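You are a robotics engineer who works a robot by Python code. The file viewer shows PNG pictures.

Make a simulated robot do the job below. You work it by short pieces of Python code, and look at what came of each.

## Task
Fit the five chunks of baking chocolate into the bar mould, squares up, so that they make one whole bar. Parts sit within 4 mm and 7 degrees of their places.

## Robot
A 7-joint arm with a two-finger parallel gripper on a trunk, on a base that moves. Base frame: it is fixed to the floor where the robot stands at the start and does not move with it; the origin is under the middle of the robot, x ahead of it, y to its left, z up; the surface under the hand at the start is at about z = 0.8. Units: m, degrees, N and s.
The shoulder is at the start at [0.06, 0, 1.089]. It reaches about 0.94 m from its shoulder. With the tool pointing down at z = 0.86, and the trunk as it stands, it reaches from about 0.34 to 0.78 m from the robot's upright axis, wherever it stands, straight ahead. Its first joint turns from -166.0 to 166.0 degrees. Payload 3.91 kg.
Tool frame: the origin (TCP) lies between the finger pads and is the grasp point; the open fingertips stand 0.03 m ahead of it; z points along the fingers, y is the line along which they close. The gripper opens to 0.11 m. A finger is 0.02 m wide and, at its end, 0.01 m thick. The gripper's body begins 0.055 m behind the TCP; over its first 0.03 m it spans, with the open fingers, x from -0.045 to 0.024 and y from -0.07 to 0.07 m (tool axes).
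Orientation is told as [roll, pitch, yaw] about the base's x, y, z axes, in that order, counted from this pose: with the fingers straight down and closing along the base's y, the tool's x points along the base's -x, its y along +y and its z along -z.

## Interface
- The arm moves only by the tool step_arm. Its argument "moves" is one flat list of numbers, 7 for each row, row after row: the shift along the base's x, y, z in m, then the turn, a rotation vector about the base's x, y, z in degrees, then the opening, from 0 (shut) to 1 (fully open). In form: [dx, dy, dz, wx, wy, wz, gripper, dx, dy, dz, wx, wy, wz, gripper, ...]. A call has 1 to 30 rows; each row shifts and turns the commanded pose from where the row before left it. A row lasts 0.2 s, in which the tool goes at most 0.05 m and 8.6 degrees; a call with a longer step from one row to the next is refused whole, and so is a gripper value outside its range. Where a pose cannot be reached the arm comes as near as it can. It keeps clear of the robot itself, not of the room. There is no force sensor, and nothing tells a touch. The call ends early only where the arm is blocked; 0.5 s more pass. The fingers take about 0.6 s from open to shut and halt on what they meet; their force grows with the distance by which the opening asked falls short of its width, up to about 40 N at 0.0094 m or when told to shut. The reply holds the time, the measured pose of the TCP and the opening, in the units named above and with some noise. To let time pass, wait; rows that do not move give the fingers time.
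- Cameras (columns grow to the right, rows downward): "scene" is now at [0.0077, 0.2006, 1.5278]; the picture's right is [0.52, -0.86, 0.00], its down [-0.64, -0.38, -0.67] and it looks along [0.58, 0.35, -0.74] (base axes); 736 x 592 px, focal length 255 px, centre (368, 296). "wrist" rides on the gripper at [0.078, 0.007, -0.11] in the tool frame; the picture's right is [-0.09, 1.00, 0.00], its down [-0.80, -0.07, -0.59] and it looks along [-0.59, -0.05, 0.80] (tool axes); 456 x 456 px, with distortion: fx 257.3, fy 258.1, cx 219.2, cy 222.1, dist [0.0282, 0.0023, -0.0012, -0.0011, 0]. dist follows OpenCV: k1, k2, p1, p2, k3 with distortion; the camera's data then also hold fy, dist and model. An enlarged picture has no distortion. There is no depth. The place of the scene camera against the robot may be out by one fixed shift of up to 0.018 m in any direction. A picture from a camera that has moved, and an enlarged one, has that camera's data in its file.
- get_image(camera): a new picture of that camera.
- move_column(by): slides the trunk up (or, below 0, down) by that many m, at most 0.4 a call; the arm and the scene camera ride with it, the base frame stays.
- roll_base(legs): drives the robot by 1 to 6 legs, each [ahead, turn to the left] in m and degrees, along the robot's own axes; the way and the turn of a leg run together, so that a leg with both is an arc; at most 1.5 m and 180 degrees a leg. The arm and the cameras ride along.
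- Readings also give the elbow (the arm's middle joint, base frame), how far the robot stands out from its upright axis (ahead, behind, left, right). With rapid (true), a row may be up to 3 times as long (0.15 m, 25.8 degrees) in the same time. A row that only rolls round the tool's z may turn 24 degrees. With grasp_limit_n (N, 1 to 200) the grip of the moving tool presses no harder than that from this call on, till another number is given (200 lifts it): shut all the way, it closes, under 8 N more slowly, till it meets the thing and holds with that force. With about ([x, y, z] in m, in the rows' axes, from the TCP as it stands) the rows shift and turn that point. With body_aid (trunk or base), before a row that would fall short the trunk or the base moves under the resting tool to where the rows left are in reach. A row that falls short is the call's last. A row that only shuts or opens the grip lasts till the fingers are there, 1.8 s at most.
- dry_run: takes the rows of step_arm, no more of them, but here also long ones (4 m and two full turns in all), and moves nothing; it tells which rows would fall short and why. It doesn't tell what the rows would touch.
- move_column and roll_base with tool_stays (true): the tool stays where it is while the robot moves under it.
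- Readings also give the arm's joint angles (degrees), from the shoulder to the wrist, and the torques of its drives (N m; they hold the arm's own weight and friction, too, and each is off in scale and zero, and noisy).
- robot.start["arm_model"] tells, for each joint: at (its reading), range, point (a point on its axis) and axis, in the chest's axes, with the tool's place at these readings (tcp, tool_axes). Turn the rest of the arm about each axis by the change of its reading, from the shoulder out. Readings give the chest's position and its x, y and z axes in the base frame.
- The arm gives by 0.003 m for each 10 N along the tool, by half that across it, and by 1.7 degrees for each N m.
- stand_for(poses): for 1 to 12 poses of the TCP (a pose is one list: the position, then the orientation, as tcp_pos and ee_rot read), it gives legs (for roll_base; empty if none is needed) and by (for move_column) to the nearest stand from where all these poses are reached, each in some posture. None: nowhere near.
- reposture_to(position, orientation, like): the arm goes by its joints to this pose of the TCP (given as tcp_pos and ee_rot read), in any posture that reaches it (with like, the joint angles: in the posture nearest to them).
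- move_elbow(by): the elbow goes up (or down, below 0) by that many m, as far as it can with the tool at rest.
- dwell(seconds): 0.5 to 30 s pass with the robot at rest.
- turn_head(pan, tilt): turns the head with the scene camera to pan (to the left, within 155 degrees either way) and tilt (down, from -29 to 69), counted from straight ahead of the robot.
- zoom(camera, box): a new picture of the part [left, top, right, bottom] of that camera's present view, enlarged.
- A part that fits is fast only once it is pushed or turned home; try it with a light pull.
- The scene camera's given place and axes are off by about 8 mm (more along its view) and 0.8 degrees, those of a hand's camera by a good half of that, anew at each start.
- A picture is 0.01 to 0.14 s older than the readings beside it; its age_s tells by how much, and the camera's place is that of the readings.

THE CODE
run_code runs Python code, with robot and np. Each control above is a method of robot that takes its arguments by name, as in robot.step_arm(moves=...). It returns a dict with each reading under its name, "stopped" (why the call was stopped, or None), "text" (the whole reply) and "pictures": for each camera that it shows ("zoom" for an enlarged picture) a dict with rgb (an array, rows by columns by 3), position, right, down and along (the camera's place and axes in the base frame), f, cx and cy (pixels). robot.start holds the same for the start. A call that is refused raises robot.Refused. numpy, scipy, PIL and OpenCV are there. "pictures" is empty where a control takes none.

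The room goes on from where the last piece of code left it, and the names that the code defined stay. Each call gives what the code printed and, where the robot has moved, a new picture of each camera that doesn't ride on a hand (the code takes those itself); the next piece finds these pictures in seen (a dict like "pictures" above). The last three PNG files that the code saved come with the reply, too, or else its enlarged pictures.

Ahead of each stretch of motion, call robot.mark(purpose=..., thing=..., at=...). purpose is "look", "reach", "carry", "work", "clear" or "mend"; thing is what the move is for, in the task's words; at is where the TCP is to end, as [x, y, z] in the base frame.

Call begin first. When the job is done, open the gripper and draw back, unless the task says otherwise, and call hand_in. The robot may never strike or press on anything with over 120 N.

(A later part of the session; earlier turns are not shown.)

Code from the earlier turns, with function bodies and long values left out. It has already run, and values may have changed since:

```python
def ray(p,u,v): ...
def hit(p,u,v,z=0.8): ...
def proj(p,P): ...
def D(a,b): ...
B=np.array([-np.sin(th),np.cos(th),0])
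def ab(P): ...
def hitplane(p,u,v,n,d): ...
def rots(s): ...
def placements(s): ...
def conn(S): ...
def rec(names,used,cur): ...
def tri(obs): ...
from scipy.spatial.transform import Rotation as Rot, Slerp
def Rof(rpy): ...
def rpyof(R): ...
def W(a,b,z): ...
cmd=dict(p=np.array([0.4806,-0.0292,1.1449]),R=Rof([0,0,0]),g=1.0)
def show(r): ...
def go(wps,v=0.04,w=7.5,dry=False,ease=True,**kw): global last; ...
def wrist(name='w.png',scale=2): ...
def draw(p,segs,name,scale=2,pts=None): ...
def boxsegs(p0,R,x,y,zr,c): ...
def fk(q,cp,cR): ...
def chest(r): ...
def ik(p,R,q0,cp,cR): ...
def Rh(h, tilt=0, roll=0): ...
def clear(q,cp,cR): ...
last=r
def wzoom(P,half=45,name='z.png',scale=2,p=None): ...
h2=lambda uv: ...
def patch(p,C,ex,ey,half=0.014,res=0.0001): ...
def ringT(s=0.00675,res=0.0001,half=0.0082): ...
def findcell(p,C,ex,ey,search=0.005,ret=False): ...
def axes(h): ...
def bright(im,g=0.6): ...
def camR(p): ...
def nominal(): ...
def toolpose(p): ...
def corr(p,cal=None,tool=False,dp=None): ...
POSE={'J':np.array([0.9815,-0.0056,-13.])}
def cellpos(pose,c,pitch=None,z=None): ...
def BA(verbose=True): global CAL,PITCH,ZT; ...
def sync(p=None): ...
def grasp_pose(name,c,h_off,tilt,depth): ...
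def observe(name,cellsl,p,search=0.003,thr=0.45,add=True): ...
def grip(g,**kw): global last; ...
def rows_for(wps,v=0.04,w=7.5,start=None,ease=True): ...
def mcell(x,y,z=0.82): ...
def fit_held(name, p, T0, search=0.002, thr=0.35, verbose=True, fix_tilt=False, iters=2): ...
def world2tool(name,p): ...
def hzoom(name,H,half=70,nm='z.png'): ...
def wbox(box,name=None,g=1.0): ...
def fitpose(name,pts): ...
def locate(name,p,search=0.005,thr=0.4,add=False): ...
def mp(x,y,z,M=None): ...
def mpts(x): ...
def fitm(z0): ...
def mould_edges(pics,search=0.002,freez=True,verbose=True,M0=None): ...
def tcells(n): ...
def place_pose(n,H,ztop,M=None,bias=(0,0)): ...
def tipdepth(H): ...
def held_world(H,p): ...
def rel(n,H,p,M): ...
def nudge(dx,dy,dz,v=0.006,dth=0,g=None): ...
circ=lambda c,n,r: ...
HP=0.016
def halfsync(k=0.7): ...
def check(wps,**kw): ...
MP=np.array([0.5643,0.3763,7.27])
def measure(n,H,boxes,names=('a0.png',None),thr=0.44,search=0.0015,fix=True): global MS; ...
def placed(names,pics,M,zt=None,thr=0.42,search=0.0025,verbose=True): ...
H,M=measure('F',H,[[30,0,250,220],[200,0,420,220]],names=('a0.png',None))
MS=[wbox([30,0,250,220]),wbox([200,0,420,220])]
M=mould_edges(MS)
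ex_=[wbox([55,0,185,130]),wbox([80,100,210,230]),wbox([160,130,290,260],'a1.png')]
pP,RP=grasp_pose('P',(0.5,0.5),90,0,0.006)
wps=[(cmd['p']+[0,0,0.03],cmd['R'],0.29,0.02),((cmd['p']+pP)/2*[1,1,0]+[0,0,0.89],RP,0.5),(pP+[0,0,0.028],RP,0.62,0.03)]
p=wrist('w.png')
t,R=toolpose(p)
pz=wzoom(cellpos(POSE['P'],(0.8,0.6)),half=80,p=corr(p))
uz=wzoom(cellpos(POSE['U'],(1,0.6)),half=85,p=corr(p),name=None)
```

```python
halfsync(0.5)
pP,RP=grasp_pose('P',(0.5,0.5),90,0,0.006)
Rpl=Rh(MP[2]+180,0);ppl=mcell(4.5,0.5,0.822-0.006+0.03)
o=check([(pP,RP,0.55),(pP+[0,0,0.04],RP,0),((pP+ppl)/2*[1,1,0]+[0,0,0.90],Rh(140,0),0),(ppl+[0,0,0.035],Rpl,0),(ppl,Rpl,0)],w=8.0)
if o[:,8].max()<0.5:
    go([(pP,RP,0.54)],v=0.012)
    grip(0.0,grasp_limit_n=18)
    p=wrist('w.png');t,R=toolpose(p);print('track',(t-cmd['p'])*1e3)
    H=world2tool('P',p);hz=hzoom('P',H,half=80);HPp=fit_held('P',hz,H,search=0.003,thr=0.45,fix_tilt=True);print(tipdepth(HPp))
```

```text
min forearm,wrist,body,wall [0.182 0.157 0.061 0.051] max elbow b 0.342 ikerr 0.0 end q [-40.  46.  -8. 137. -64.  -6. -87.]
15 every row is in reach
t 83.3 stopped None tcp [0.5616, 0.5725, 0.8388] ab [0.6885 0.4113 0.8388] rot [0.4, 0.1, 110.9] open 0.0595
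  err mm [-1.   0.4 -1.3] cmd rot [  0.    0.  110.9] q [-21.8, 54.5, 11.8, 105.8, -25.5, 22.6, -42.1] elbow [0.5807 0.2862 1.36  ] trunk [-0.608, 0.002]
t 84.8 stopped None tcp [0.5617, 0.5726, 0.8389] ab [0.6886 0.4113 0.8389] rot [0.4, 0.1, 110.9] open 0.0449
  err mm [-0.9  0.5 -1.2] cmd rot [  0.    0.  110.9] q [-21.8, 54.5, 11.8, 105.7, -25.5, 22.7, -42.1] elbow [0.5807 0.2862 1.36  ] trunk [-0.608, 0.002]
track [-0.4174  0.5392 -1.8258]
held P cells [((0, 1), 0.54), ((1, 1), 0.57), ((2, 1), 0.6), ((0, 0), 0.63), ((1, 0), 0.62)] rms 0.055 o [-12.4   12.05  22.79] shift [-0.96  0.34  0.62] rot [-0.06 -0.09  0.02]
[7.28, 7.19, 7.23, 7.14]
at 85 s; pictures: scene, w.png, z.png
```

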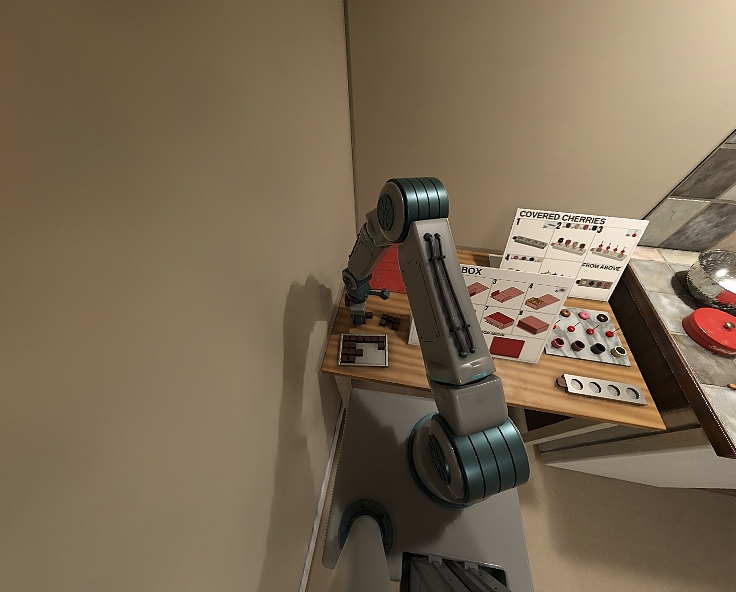

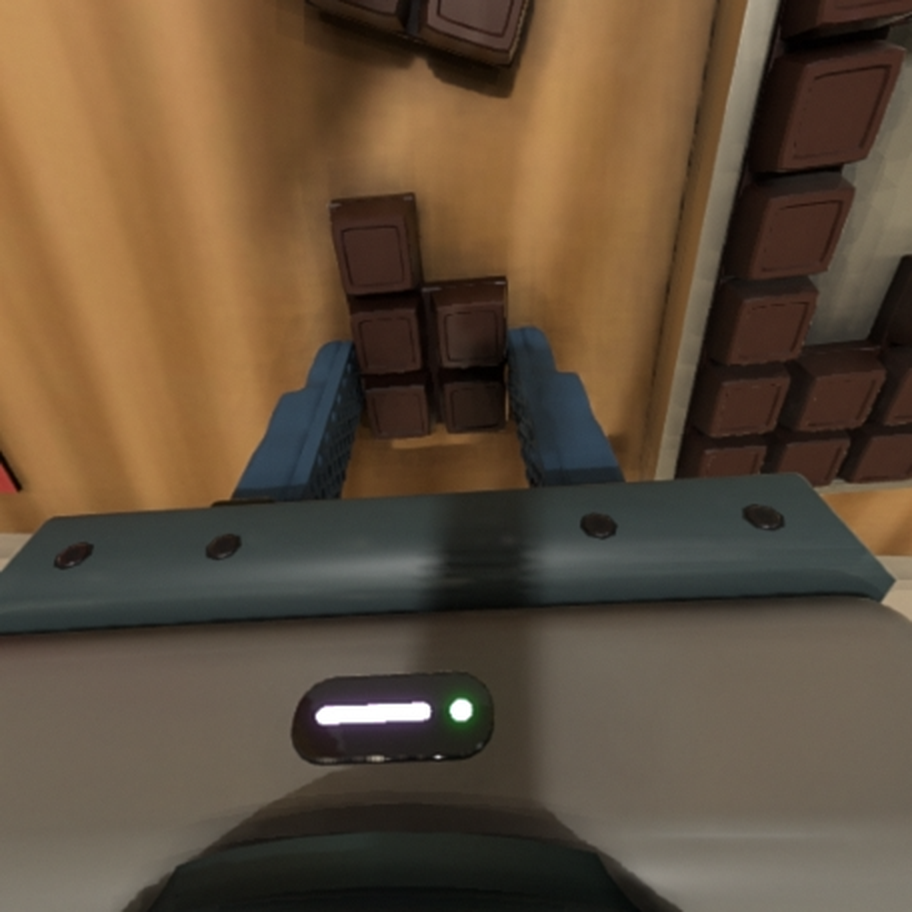

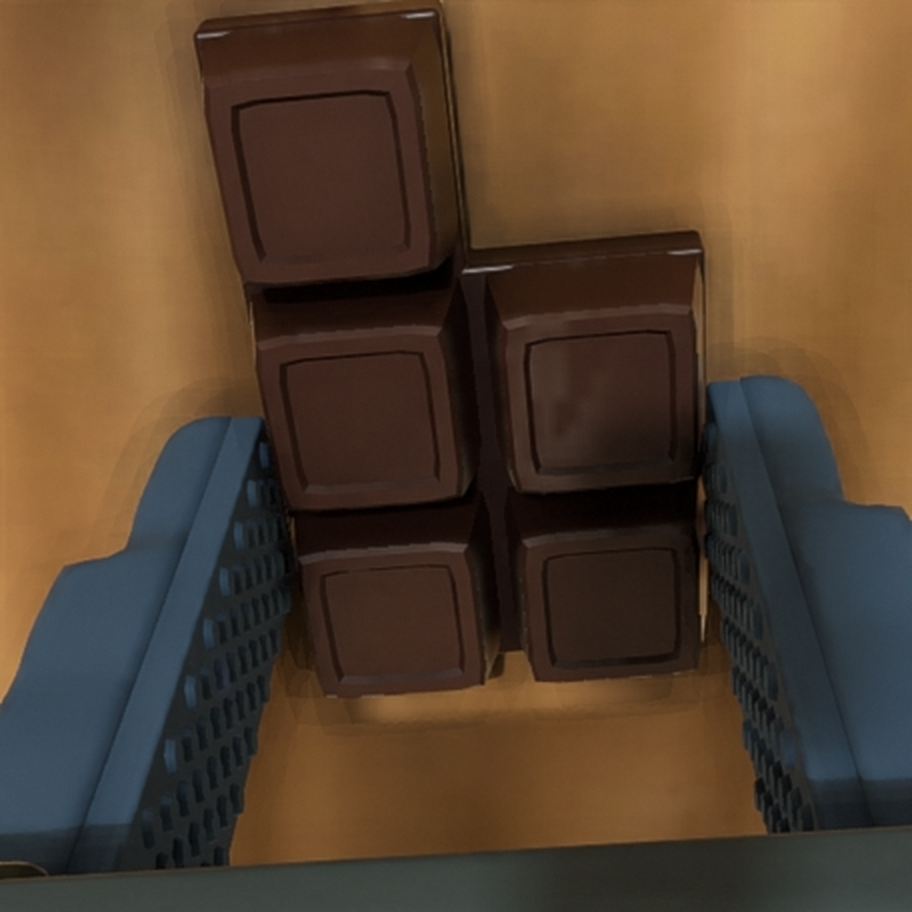

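```python
MP=np.array([0.5645,0.3762,7.27]);ZR=0.815
pp,Rp_=place_pose('P',HPp,ZR+0.012+HP,bias=(0.0004,-0.0002));print(ab(pp),rpyof(Rp_))
wps=[(cmd['p']+[0,0,0.035],Rh(100,0),0,0.02),((cmd['p']+pp)/2*[1,1,0]+[0,0,0.90],Rh(142,0),0),(pp+[0,0,0.018],Rp_,0),(pp,Rp_,0,0.015)]
o=check(wps,w=8.0)
robot.mark(purpose='carry',thing='P-shaped chunk of chocolate',at=place_pose('P',HPp,0.823)[0].tolist())
go(wps,w=8.0)
H,M=measure('P',HPp,[[140,20,360,240],[0,20,220,240]],names=('a0.png','a1.png'))
_=placed('JVF',MS,M)
```

```text
[0.5469 0.3253 0.8658] [   0.1716    0.148  -158.0373]
min forearm,wrist,body,wall [0.184 0.162 0.06  0.049] max elbow b 0.309 ikerr 0.0 end q [-33.  42.  -1. 138. -70.  -1. -83.]
15 every row is in reach
t 88.3 stopped None tcp [0.446, 0.4539, 0.8647] ab [0.5466 0.3259 0.8647] rot [0.2, 0.0, -158.4] open 0.0449
  err mm [-0.5  0.5 -1.1] cmd rot [   0.2    0.1 -158. ] q [-33.4, 42.1, -1.4, 138.1, -74.4, -0.8, -78.5] elbow [0.5138 0.3122 1.4184] trunk [-0.608, 0.002]
track [-0.9011  1.0941 -1.2968]
held P cells [((0, 1), 0.5), ((1, 1), 0.63), ((2, 1), 0.58), ((0, 0), 0.48), ((1, 0), 0.62)] rms 0.17 o [-12.61  12.1   23.24] shift [-0.21  0.05  0.45] rot [0.19 0.25 0.04]
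mould [0.5648 0.3772 7.3749 0.8149] {(1, 0): (30, -0.04), (-1, 0): (32, -0.05), (0, -1): (28, 0.06), (0, 1): (21, 0.1)} mad 0.054
cell, dx, dy, underside above rim (mm)
[[ 4.    0.   -0.14 -1.26 10.45]
 [ 4.    1.    0.02 -1.26 10.35]
 [ 4.    2.    0.18 -1.27 10.25]
 [ 5.    0.   -0.14 -1.42 10.29]
 [ 5.    1.    0.02 -1.42 10.19]]
J [((5, 2), 0.6, -0.05, 0.86), ((5, 3), 0.61, 0.04, 0.81), ((4, 3), 0.61, 0.07, 0.89), ((3, 3), 0.6, 0.06, 0.98)]
   free fit dx,dy,top above rim,dth [ 0.02  0.87  7.88 -0.18] rms 0.05
V [((0, 1), 0.44, -0.28, 0.93), ((1, 3), 0.52, 0.09, 1.02), ((2, 3), 0.58, 0.5, 0.96)]
   free fit dx,dy,top above rim,dth [ 0.87  1.25  9.25 -0.39] rms 0.26
F [((1, 2), 0.48, -0.67, -0.21), ((1, 1), 0.5, -0.84, -0.28), ((2, 1), 0.57, -0.62, -0.24), ((0, 0), 0.54, -1.24, -0.38), ((1, 0), 0.56, -1.07, -0.35)]
   free fit dx,dy,top above rim,dth [-0.37  0.06  8.83 -0.33] rms 0.26
at 88 s; pictures: scene, w.png, a0.png, a1.png
```

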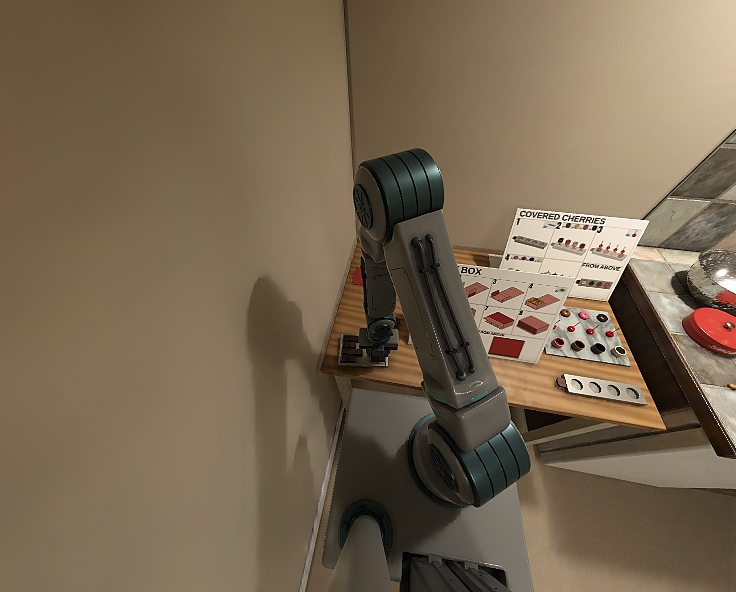

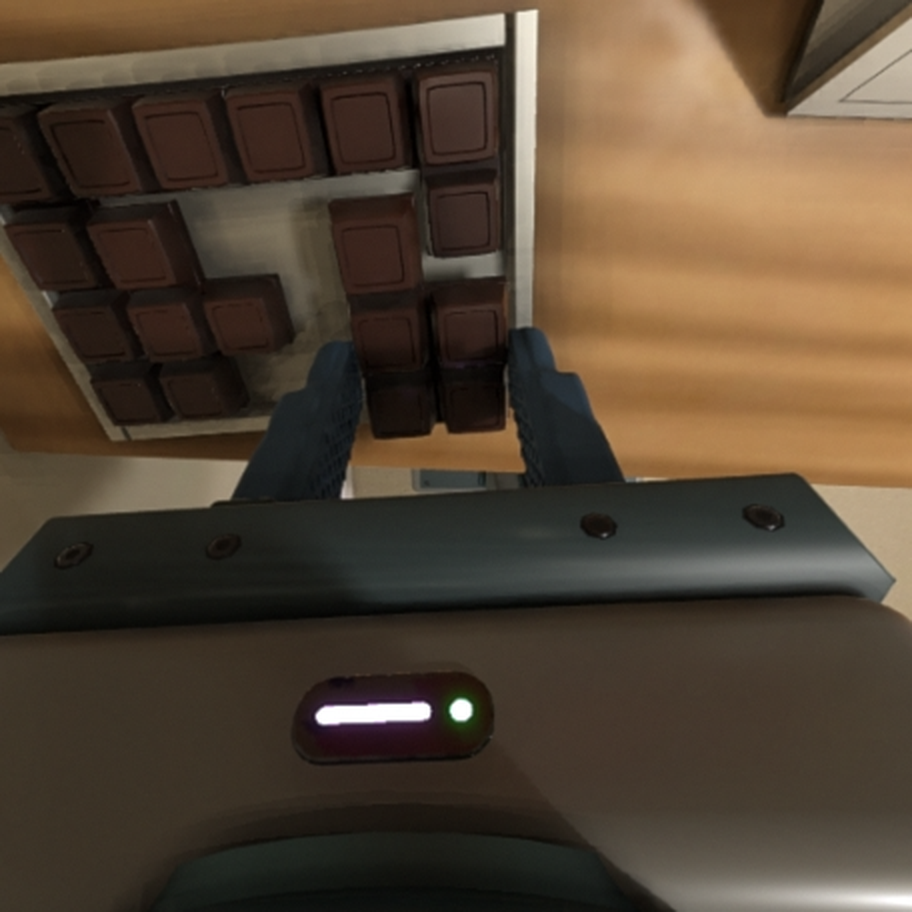

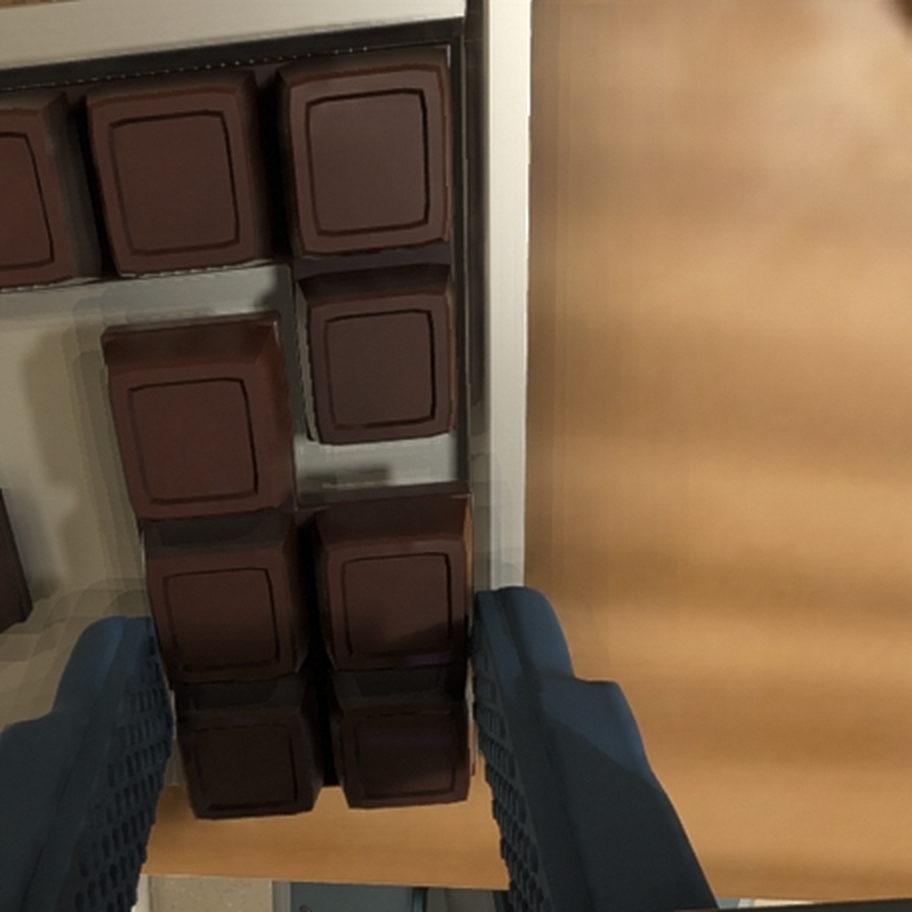

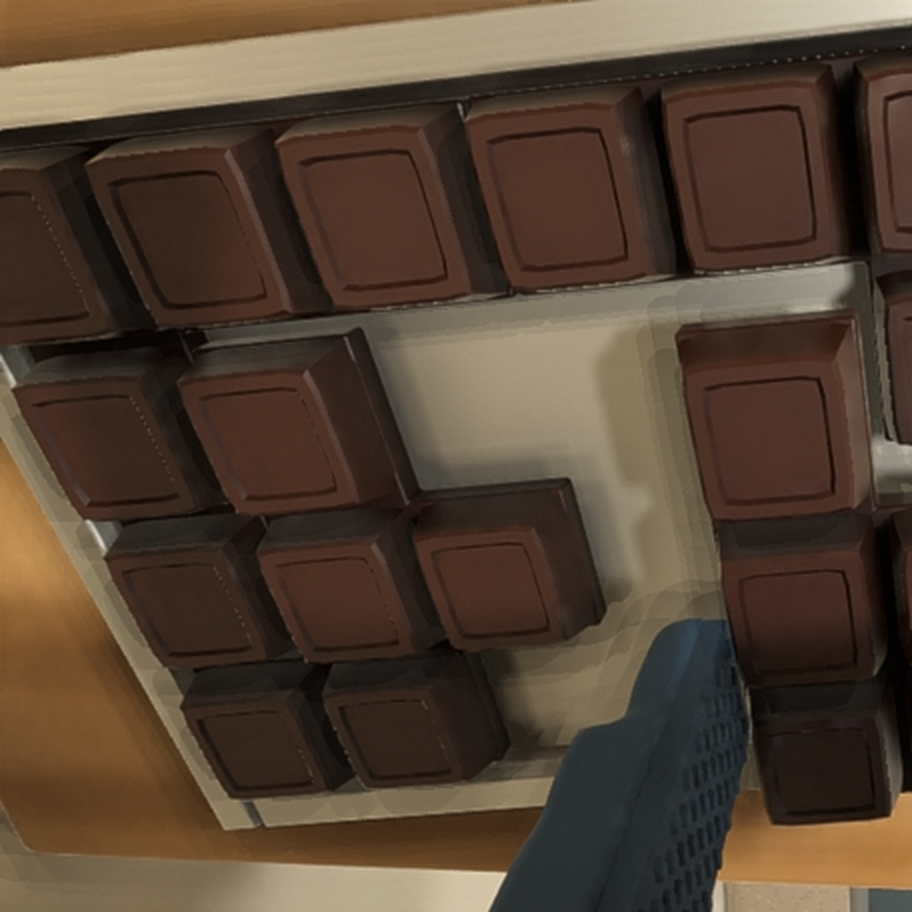

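```python
nudge(0.3,1.3,-9.3,v=0.005,dth=0.25)
H,M=measure('P',H,[[140,15,360,235],[0,15,220,235]],names=('a0.png',None))
_=placed('J',MS,M)
```

```text
t 89.2 stopped None tcp [0.4458, 0.4555, 0.8555] ab [0.5468 0.3275 0.8555] rot [0.2, 0.0, -158.0] open 0.0449
  err mm [-2.   1.9 -1. ] cmd rot [   0.2    0.1 -157.8] q [-38.0, 44.0, -6.2, 137.5, -72.8, -4.4, -79.4] elbow [0.5083 0.3318 1.4115] trunk [-0.608, 0.002]
track [-2.7246  2.2435 -1.133 ]
held P cells [((0, 1), 0.53), ((1, 1), 0.62), ((2, 1), 0.57), ((0, 0), 0.49), ((1, 0), 0.61)] rms 0.09 o [-12.64  12.11  23.27] shift [-0.03  0.    0.03] rot [0.03 0.12 0.02]
mould [0.5643 0.3771 7.458  0.8147] {(1, 0): (29, -0.05), (-1, 0): (28, -0.03), (0, -1): (34, 0.06), (0, 1): (27, 0.05)} mad 0.052
cell, dx, dy, underside above rim (mm)
[[ 4.    0.   -1.5  -0.96  1.46]
 [ 4.    1.   -1.53 -0.96  1.29]
 [ 4.    2.   -1.57 -0.97  1.11]
 [ 5.    0.   -1.5  -0.93  1.34]
 [ 5.    1.   -1.53 -0.93  1.16]]
J [((5, 2), 0.59, -0.11, 0.8), ((5, 3), 0.59, 0.0, 0.77), ((4, 3), 0.6, 0.02, 0.86), ((3, 3), 0.59, 0.02, 0.96)]
   free fit dx,dy,top above rim,dth [-0.03  0.83  7.89 -0.23] rms 0.03
at 89 s; pictures: scene, w.png, a0.png
```

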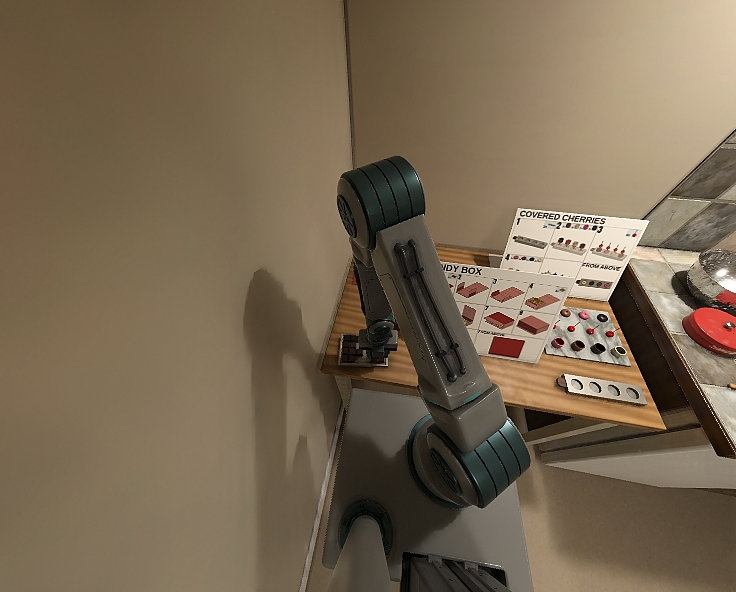

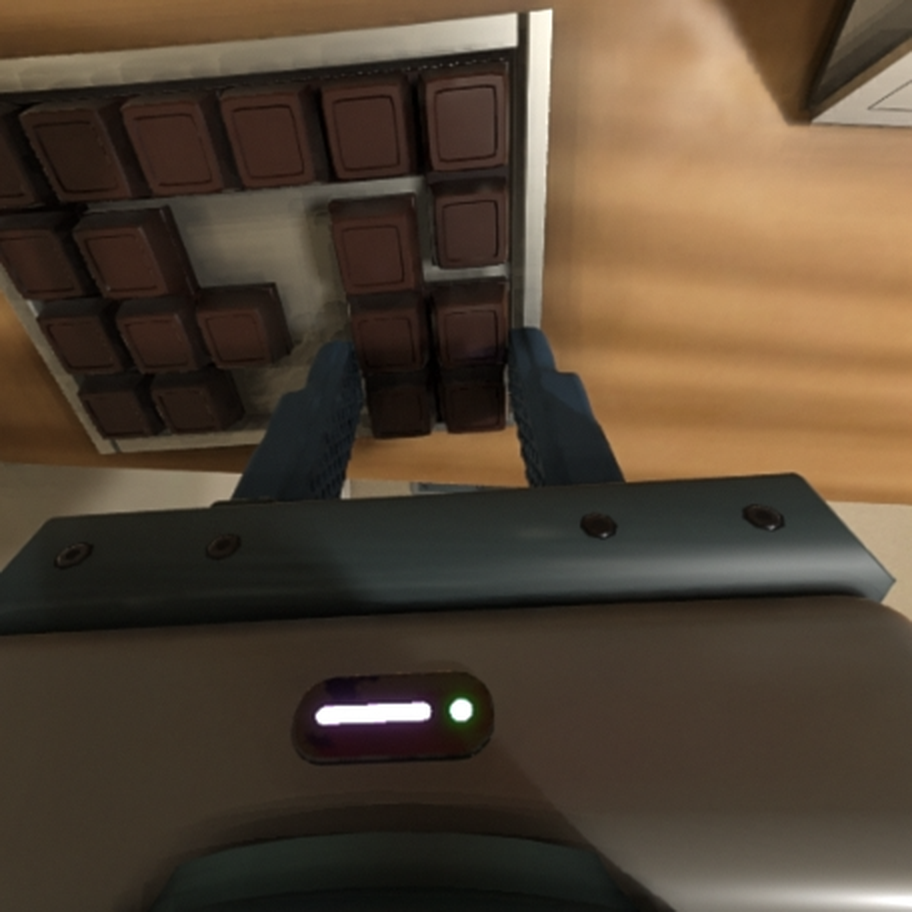

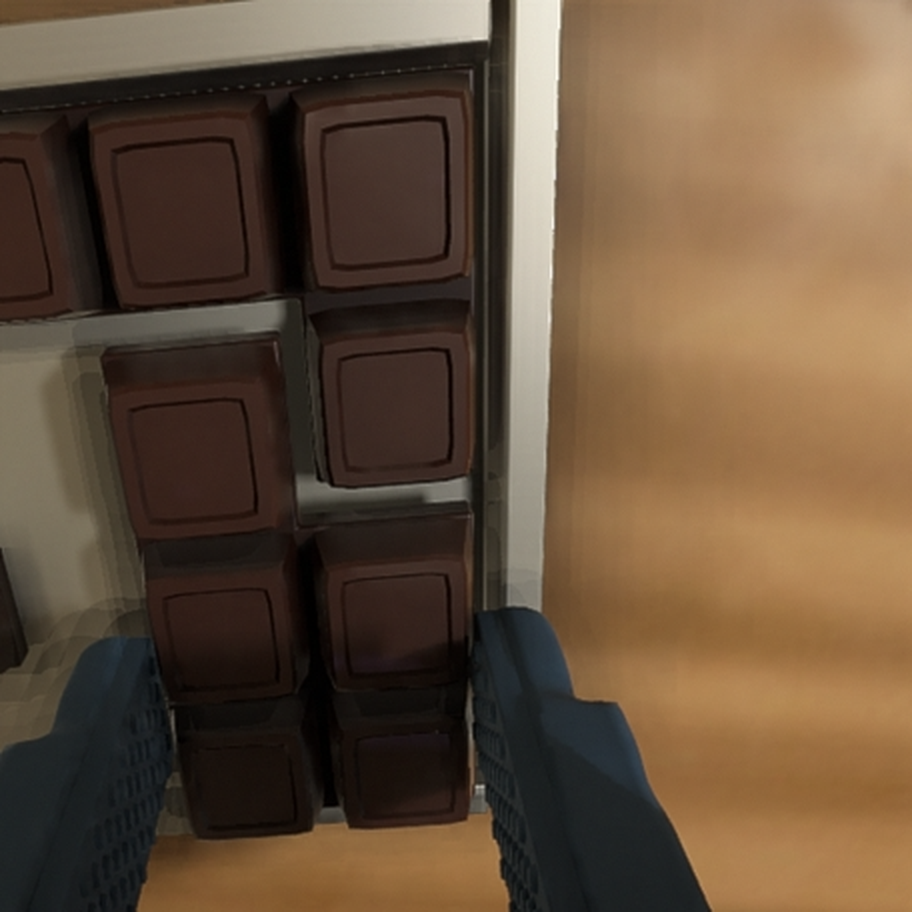

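```python
nudge(1.4,1.0,-7.9,v=0.004)
H,M=measure('P',H,[[140,10,360,230],[0,10,220,230]],names=('a0.png',None))
_=placed('J',MS,M)
```

```text
t 90.3 stopped None tcp [0.4475, 0.4542, 0.8486] ab [0.5481 0.3258 0.8486] rot [0.2, 0.0, -158.0] open 0.0449
  err mm [-1.8  1.5  0. ] cmd rot [   0.2    0.1 -157.8] q [-40.3, 45.7, -9.0, 136.9, -71.2, -6.6, -80.7] elbow [0.5047 0.344  1.403 ] trunk [-0.608, 0.002]
track [-0.4961  2.3011 -0.3799]
held P cells [((0, 1), 0.55), ((1, 1), 0.62), ((2, 1), 0.56), ((0, 0), 0.5), ((1, 0), 0.61)] rms 0.115 o [-12.69  12.09  23.33] shift [-0.05 -0.02  0.06] rot [ 0.03  0.12 -0.03]
mould [0.5654 0.3771 7.1695 0.8151] {(0, 1): (64, -0.0), (1, 0): (27, 0.02), (-1, 0): (21, 0.03), (0, -1): (21, -0.33)} mad 0.047
cell, dx, dy, underside above rim (mm)
[[ 4.    0.    0.65  1.21 -6.07]
 [ 4.    1.    0.51  1.21 -6.31]
 [ 4.    2.    0.37  1.21 -6.55]
 [ 5.    0.    0.65  1.35 -6.24]
 [ 5.    1.    0.51  1.35 -6.48]]
J [((5, 2), 0.59, -0.03, 1.24), ((5, 3), 0.59, -0.07, 1.25), ((4, 3), 0.59, -0.06, 1.19), ((3, 3), 0.58, -0.06, 1.14)]
   free fit dx,dy,top above rim,dth [-0.06  1.2   7.95  0.12] rms 0.02
at 90 s; pictures: scene, w.png, a0.png
```

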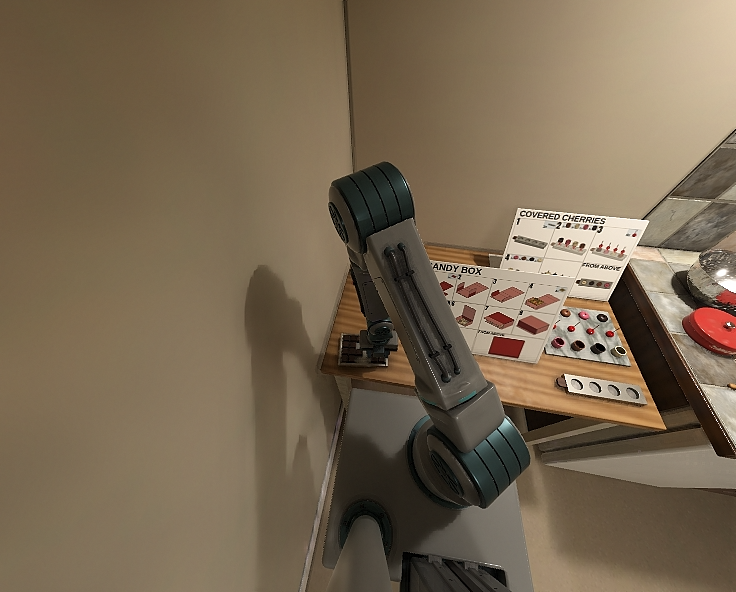

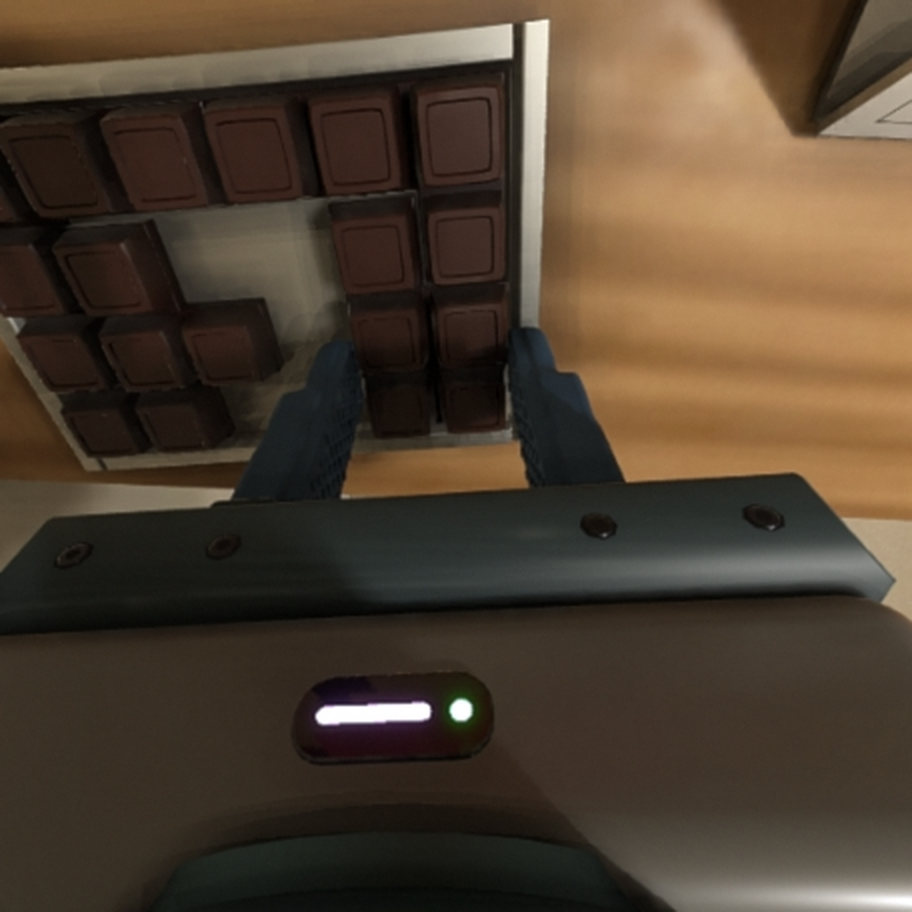

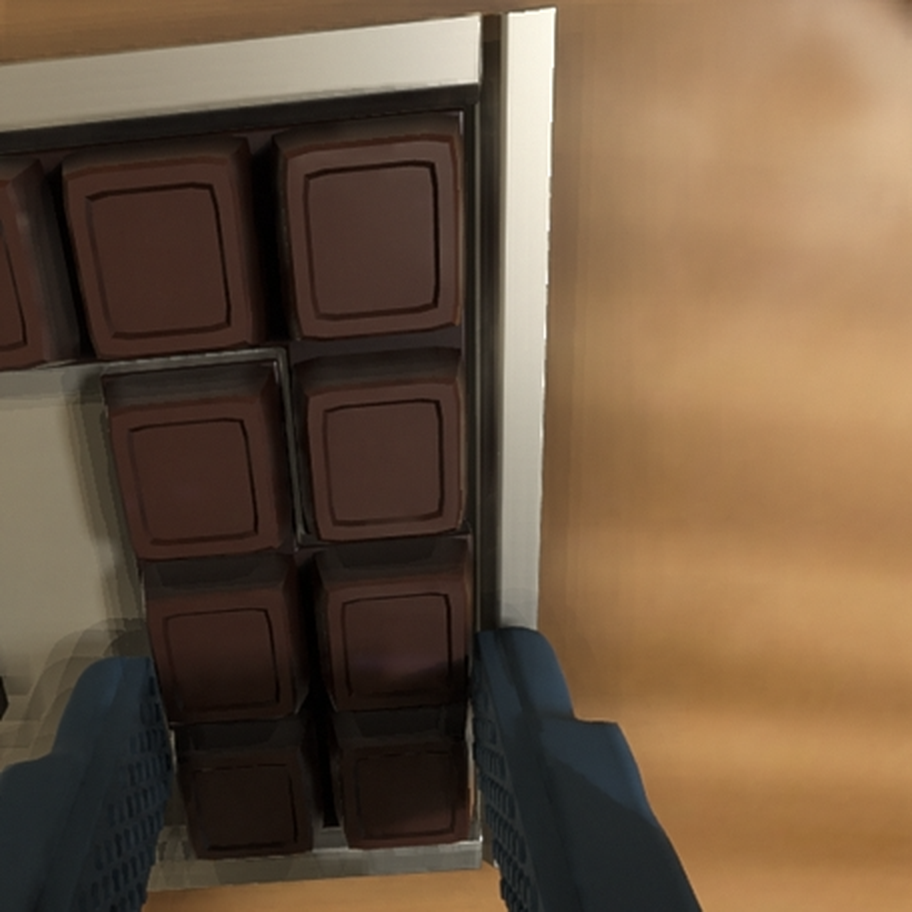

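```python
robot.mark(purpose='clear',thing='P-shaped chunk of chocolate',at=(cmd['p']+[0,0,0.035]).tolist())
grip(0.51)
p=wrist('w.png')
MS=[wbox([140,5,370,235],'a0.png'),wbox([0,10,230,240])];M=mould_edges(MS)
_=placed('JVFP',MS,M)
pU,RU=grasp_pose('U',(0,-0.04),180,0,0.0055)
wps=[(cmd['p']+[0,0,0.03],cmd['R'],0.51,0.02),((cmd['p']+pU)/2*[1,1,0]+[0,0,0.888],Rh(176,0),0.42),(pU+[0,0,0.028],RU,0.33,0.03)]
o=check(wps+[(pU,RU,0.3)])
```

```text
t 90.9 stopped None tcp [0.4476, 0.4542, 0.8485] ab [0.5482 0.3258 0.8485] rot [0.2, 0.0, -158.0] open 0.0556
  err mm [-1.7  1.5 -0.1] cmd rot [   0.2    0.1 -157.8] q [-40.3, 45.7, -8.9, 136.8, -71.2, -6.6, -80.7] elbow [0.505  0.3446 1.4015] trunk [-0.608, 0.002]
mould [0.5653 0.377  7.3005 0.8153] {(0, 1): (69, -0.05), (1, 0): (28, 0.0), (-1, 0): (22, 0.0), (0, -1): (58, -0.12)} mad 0.1
J [((5, 2), 0.62, -0.0, 1.19), ((5, 3), 0.6, 0.01, 1.17), ((4, 3), 0.6, 0.06, 1.17), ((3, 3), 0.6, 0.05, 1.18)]
   free fit dx,dy,top above rim,dth [ 0.02  1.16  7.86 -0.03] rms 0.04
V [((0, 1), 0.43, -0.37, 0.86), ((1, 3), 0.53, -0.07, 1.08), ((2, 3), 0.56, 0.47, 1.05)]
   free fit dx,dy,top above rim,dth [ 1.02  1.37  9.5  -0.32] rms 0.35
F [((1, 2), 0.52, -1.07, -0.17), ((1, 1), 0.52, -1.07, -0.23), ((2, 1), 0.53, -0.88, -0.15), ((0, 0), 0.5, -1.27, -0.57), ((1, 0), 0.48, -1.04, -0.4)]
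   free fit dx,dy,top above rim,dth [-0.49  0.11  8.84  0.09] rms 0.16
P [((4, 0), 0.54, 0.63, 1.32), ((4, 1), 0.6, 0.46, 1.39), ((4, 2), 0.6, 0.4, 1.39), ((5, 0), 0.62, 0.62, 1.45), ((5, 1), 0.58, 0.39, 1.55)]
   free fit dx,dy,top above rim,dth [0.5  1.44 8.02 0.29] rms 0.15
min forearm,wrist,body,wall [0.11  0.091 0.019 0.118] max elbow b 0.396 ikerr 0.0 end q [ -49.   57.  -32.  116. -112.  -29.  -21.]
8 every row is in reach
at 91 s; pictures: scene, w.png, a0.png
```

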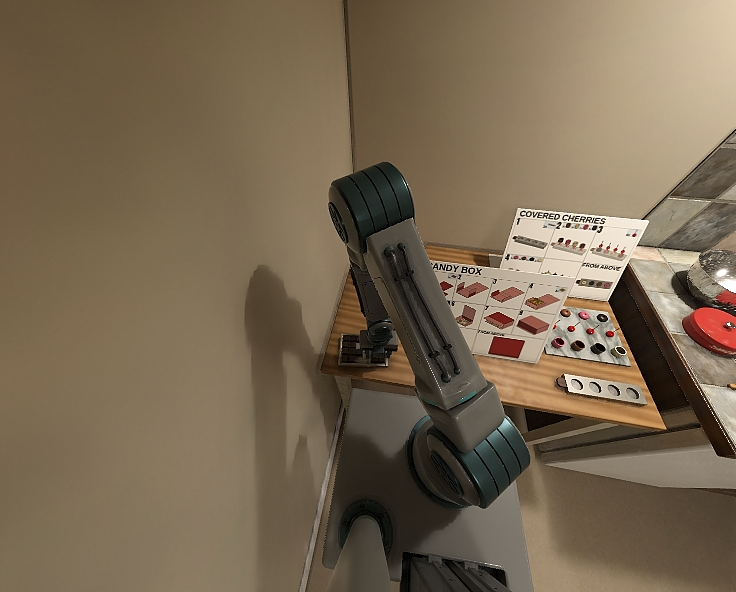

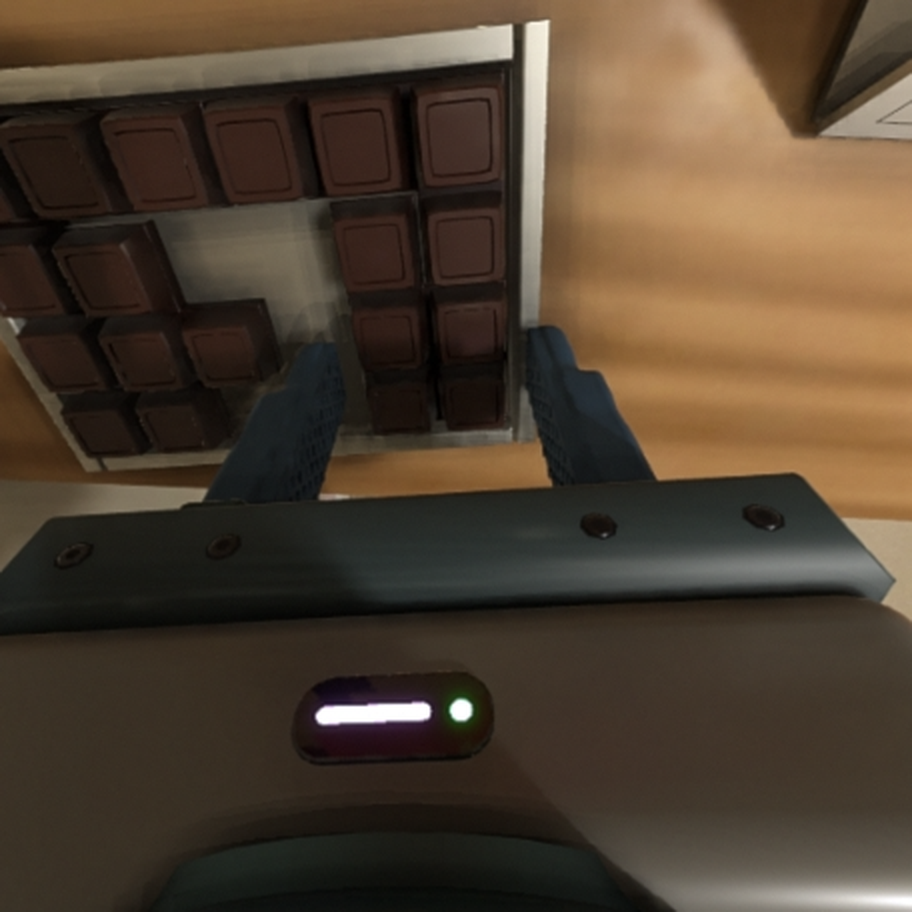

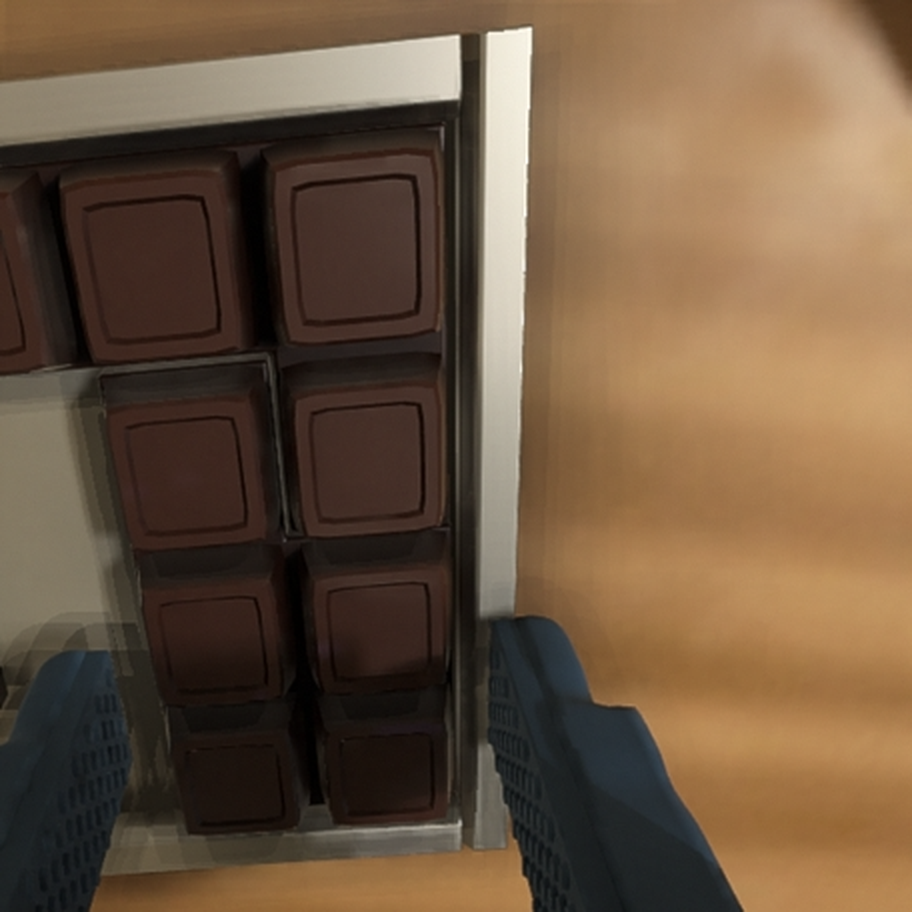

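```python
Rpl=Rh(MP[2]+90,0);ppl=mcell(2,2,0.822-0.0055+0.03)
carry=[(pU+[0,0,0.035],RU,0,0.02),(W(0.635,0.365,0.90),Rh(140,0),0),(ppl+[0,0,0.035],Rpl,0),(ppl+[0,0,0.006],Rpl,0,0.015)]
o=check(wps+[(pU,RU,0.3,0.012)]+carry,w=8.0);print(o.round(3))
```

```text
min forearm,wrist,body,wall [0.111 0.091 0.019 0.067] max elbow b 0.463 ikerr 0.0 end q [-73.  57. -40. 127. -96. -33.  50.]
22 every row is in reach
[[   0.549    0.324    0.861    0.207    0.161    0.08     0.125    0.32     0.     -73.361   -2.785  -79.882]
 [   0.549    0.324    0.878    0.215    0.168    0.085    0.125    0.349    0.001  -97.094  -10.526  -54.132]
 [   0.58     0.324    0.886    0.194    0.15     0.065    0.127    0.369    0.    -107.61   -18.251  -38.154]
 [   0.623    0.325    0.888    0.163    0.123    0.047    0.123    0.382    0.    -113.718  -25.237  -27.288]
 [   0.659    0.326    0.881    0.135    0.102    0.024    0.121    0.39     0.    -115.948  -29.399  -21.896]
 [   0.68     0.326    0.87     0.119    0.094    0.019    0.118    0.395    0.    -115.928  -31.373  -18.124]
 [   0.68     0.326    0.857    0.115    0.092    0.02     0.118    0.396    0.    -114.247  -30.32   -19.043]
 [   0.68     0.326    0.843    0.111    0.091    0.019    0.118    0.396    0.    -112.566  -29.142  -20.456]
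 [   0.68     0.326    0.845    0.111    0.091    0.019    0.118    0.396    0.    -112.782  -29.294  -20.274]
 [   0.68     0.326    0.869    0.119    0.093    0.019    0.118    0.395    0.    -115.789  -31.462  -17.76 ]
 [   0.678    0.329    0.882    0.126    0.099    0.023    0.113    0.399    0.    -116.423  -33.08   -11.849]
 [   0.666    0.34     0.891    0.145    0.115    0.032    0.099    0.408    0.    -115.837  -34.153   -2.743]
 [   0.649    0.355    0.898    0.168    0.136    0.037    0.083    0.418    0.    -114.877  -34.752    6.598]
 [   0.634    0.365    0.9      0.185    0.152    0.049    0.074    0.425    0.    -113.423  -35.007   14.986]
 [   0.621    0.371    0.899    0.197    0.163    0.065    0.07     0.431    0.    -111.495  -34.942   22.464]
 [   0.607    0.377    0.897    0.21     0.175    0.079    0.067    0.437    0.    -109.339  -34.677   29.857]
 [   0.593    0.383    0.894    0.221    0.185    0.087    0.067    0.442    0.    -107.074  -34.362   37.128]
 [   0.582    0.387    0.89     0.229    0.193    0.097    0.069    0.447    0.    -104.834  -34.133   44.211]
 [   0.576    0.389    0.884    0.233    0.197    0.105    0.073    0.452    0.    -102.78   -34.116   51.032]
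 [   0.575    0.39     0.877    0.231    0.195    0.106    0.077    0.455    0.    -100.971  -33.944   53.576]
 [   0.575    0.39     0.861    0.225    0.19     0.1      0.077    0.46     0.     -97.85   -33.156   51.16 ]
 [   0.575    0.39     0.852    0.222    0.188    0.096    0.077    0.463    0.     -96.084  -32.756   49.8  ]]
at 91 s; pictures: scene
```

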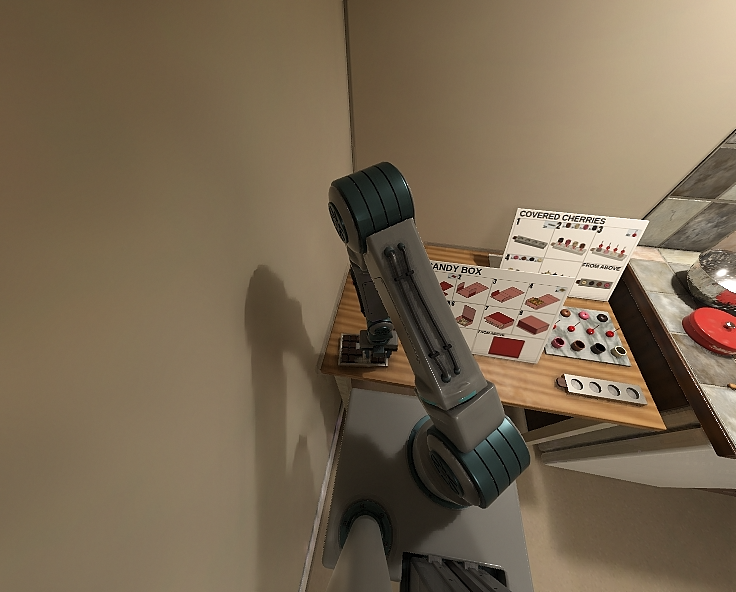

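```python
def jac(q,cp,cR):
    t,Rt,Ps,Ax=fk(q,cp,cR);return t,Rt,np.vstack([np.cross(Ax,t-Ps).T,Ax.T])
def sim(wps,**kw):
    rows,_=rows_for(wps,**kw);q=np.array(last['joint angles']);cp,cR=chest(last);p,R,_,_=fk(q,cp,cR);out=[]
    for r in rows:
        for k in range(12):
            p=p+np.array(r[:3])/12;R=Rot.from_rotvec(np.array(r[3:6])/12,degrees=True).as_matrix()@R
            for it in range(2):
                t,Rt,J=jac(q,cp,cR);q=q+np.degrees(np.linalg.pinv(J)@np.r_[p-t,Rot.from_matrix(R@Rt.T).as_rotvec()])
        out.append([*ab(p),*clear(q,cp,cR),fk(q,cp,cR)[2][3]@B,*q])
    return np.array(out)
wps=[(cmd['p']+[0,0,0.045],cmd['R'],0.51,0.02),((cmd['p']+pU)/2*[1,1,0]+[0,0,0.895],Rh(178,0),0.42),(pU+[0,0,0.028],RU,0.33,0.03)]
print(sim(wps+[(pU,RU,0.3,0.012)]+carry,w=8.0).round(3))
```

```text
[[   0.549    0.325    0.864    0.209    0.163    0.309  -32.892   42.61    -1.09   137.573  -75.358   -0.649  -78.393]
 [   0.549    0.325    0.887    0.219    0.172    0.254  -19.87    39.298   12.985  138.582  -71.131    8.765  -84.926]
 [   0.55     0.325    0.895    0.222    0.175    0.24   -16.566   38.284   16.536  138.737  -68.115   11.052  -87.581]
 [   0.59     0.326    0.896    0.191    0.147    0.206   -7.468   40.885   23.275  132.765  -60.219   17.29   -94.885]
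 [   0.63     0.326    0.895    0.161    0.121    0.185   -2.42    43.814   26.593  126.402  -55.126   22.053  -99.116]
 [   0.664    0.327    0.884    0.134    0.102    0.177   -0.705   47.523   26.983  120.304  -52.794   24.694 -100.457]
 [   0.68     0.327    0.87     0.119    0.094    0.179   -1.161   50.129   25.712  116.913  -51.874   24.885  -98.603]
 [   0.68     0.327    0.856    0.115    0.093    0.186   -2.494   51.768   23.982  116.309  -53.153   23.362  -97.322]
 [   0.68     0.327    0.844    0.111    0.092    0.192   -3.645   53.23    22.496  115.711  -54.229   22.047  -96.272]
 [   0.68     0.327    0.848    0.112    0.092    0.19    -3.228   52.697   23.033  115.936  -53.846   22.523  -96.65 ]
 [   0.68     0.327    0.872    0.12     0.095    0.178   -0.943   49.847   25.996  117.006  -51.628   25.14   -98.757]
 [   0.677    0.33     0.884    0.128    0.101    0.181   -1.438   47.989   26.112  117.748  -48.986   25.511  -94.844]
 [   0.664    0.343    0.893    0.148    0.118    0.195   -4.428   45.921   24.98   119.192  -46.059   24.727  -87.166]
 [   0.648    0.357    0.899    0.17     0.139    0.213   -8.402   44.057   23.329  120.828  -43.282   23.479  -78.766]
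 [   0.634    0.367    0.901    0.186    0.154    0.229  -12.188   42.766   21.178  122.296  -40.761   21.859  -70.832]
 [   0.62     0.373    0.9      0.199    0.165    0.244  -15.926   41.864   18.618  123.788  -38.353   19.875  -63.24 ]
 [   0.606    0.379    0.898    0.211    0.176    0.26   -20.027   41.196   15.84   125.312  -35.774   17.707  -55.708]
 [   0.592    0.384    0.895    0.222    0.187    0.276  -24.131   40.86    13.032  126.647  -32.933   15.552  -48.57 ]
 [   0.582    0.388    0.891    0.23     0.194    0.29   -27.799   40.913   10.415  127.611  -29.822   13.594  -42.107]
 [   0.576    0.39     0.886    0.234    0.198    0.301  -30.571   41.367    8.187  128.05   -26.539   11.998  -36.511]
 [   0.575    0.391    0.878    0.232    0.196    0.308  -31.855   42.457    6.838  127.851  -25.082   10.778  -34.003]
 [   0.575    0.391    0.863    0.226    0.192    0.319  -33.067   44.857    5.434  127.194  -25.415    8.805  -33.528]
 [   0.575    0.391    0.854    0.223    0.189    0.324  -33.713   46.234    4.69   126.772  -25.545    7.723  -33.3  ]]
at 91 s; pictures: none, as the robot has not moved
```

```python
go(wps[:1])
s_=sim(wps[1:]+[(pU,RU,0.3,0.012)]+carry,w=8.0);print(s_[:,3:6].min(0),s_[:,5].max())
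if s_[:,5].max()<0.40:
    robot.mark(purpose='reach',thing='U-shaped chunk of chocolate',at=pU.tolist())
    go(wps[1:])
    p=wrist('w.png');t,R=toolpose(p);print('track',(t-cmd['p'])*1e3)
    uz=wzoom(cellpos(POSE['U'],(1,0.6)),half=85,p=corr(p));obU=locate('U',uz,search=0.004)
```

```text
t 92.2 stopped None tcp [0.4481, 0.4532, 0.8939] ab [0.5484 0.3247 0.8939] rot [0.3, 0.0, -158.0] open 0.0556
  err mm [-1.2  0.5  0.3] cmd rot [   0.2    0.1 -157.8] q [-16.5, 38.1, 16.7, 139.2, -69.8, 11.1, -86.6] elbow [0.5274 0.2394 1.4427] trunk [-0.608, 0.002]
[0.111  0.091  0.1756] 0.32303450566179087
t 93.7 stopped None tcp [0.5734, 0.4892, 0.8681] ab [0.6788 0.3277 0.8681] rot [0.2, -0.1, -177.7] open 0.0387
  err mm [-1.9  1.3 -0.5] cmd rot [   0.     0.  -177.6] q [-0.8, 50.4, 26.1, 116.8, -52.4, 25.4, -98.2] elbow [0.5925 0.1777 1.3802] trunk [-0.608, 0.002]
track [ 0.2917  2.3625 -0.182 ]
U [  0.6821   0.326  -12.346 ] 5 res mm [0.05 0.02 0.02 0.02 0.08]
at 94 s; pictures: scene, w.png, z.png
```

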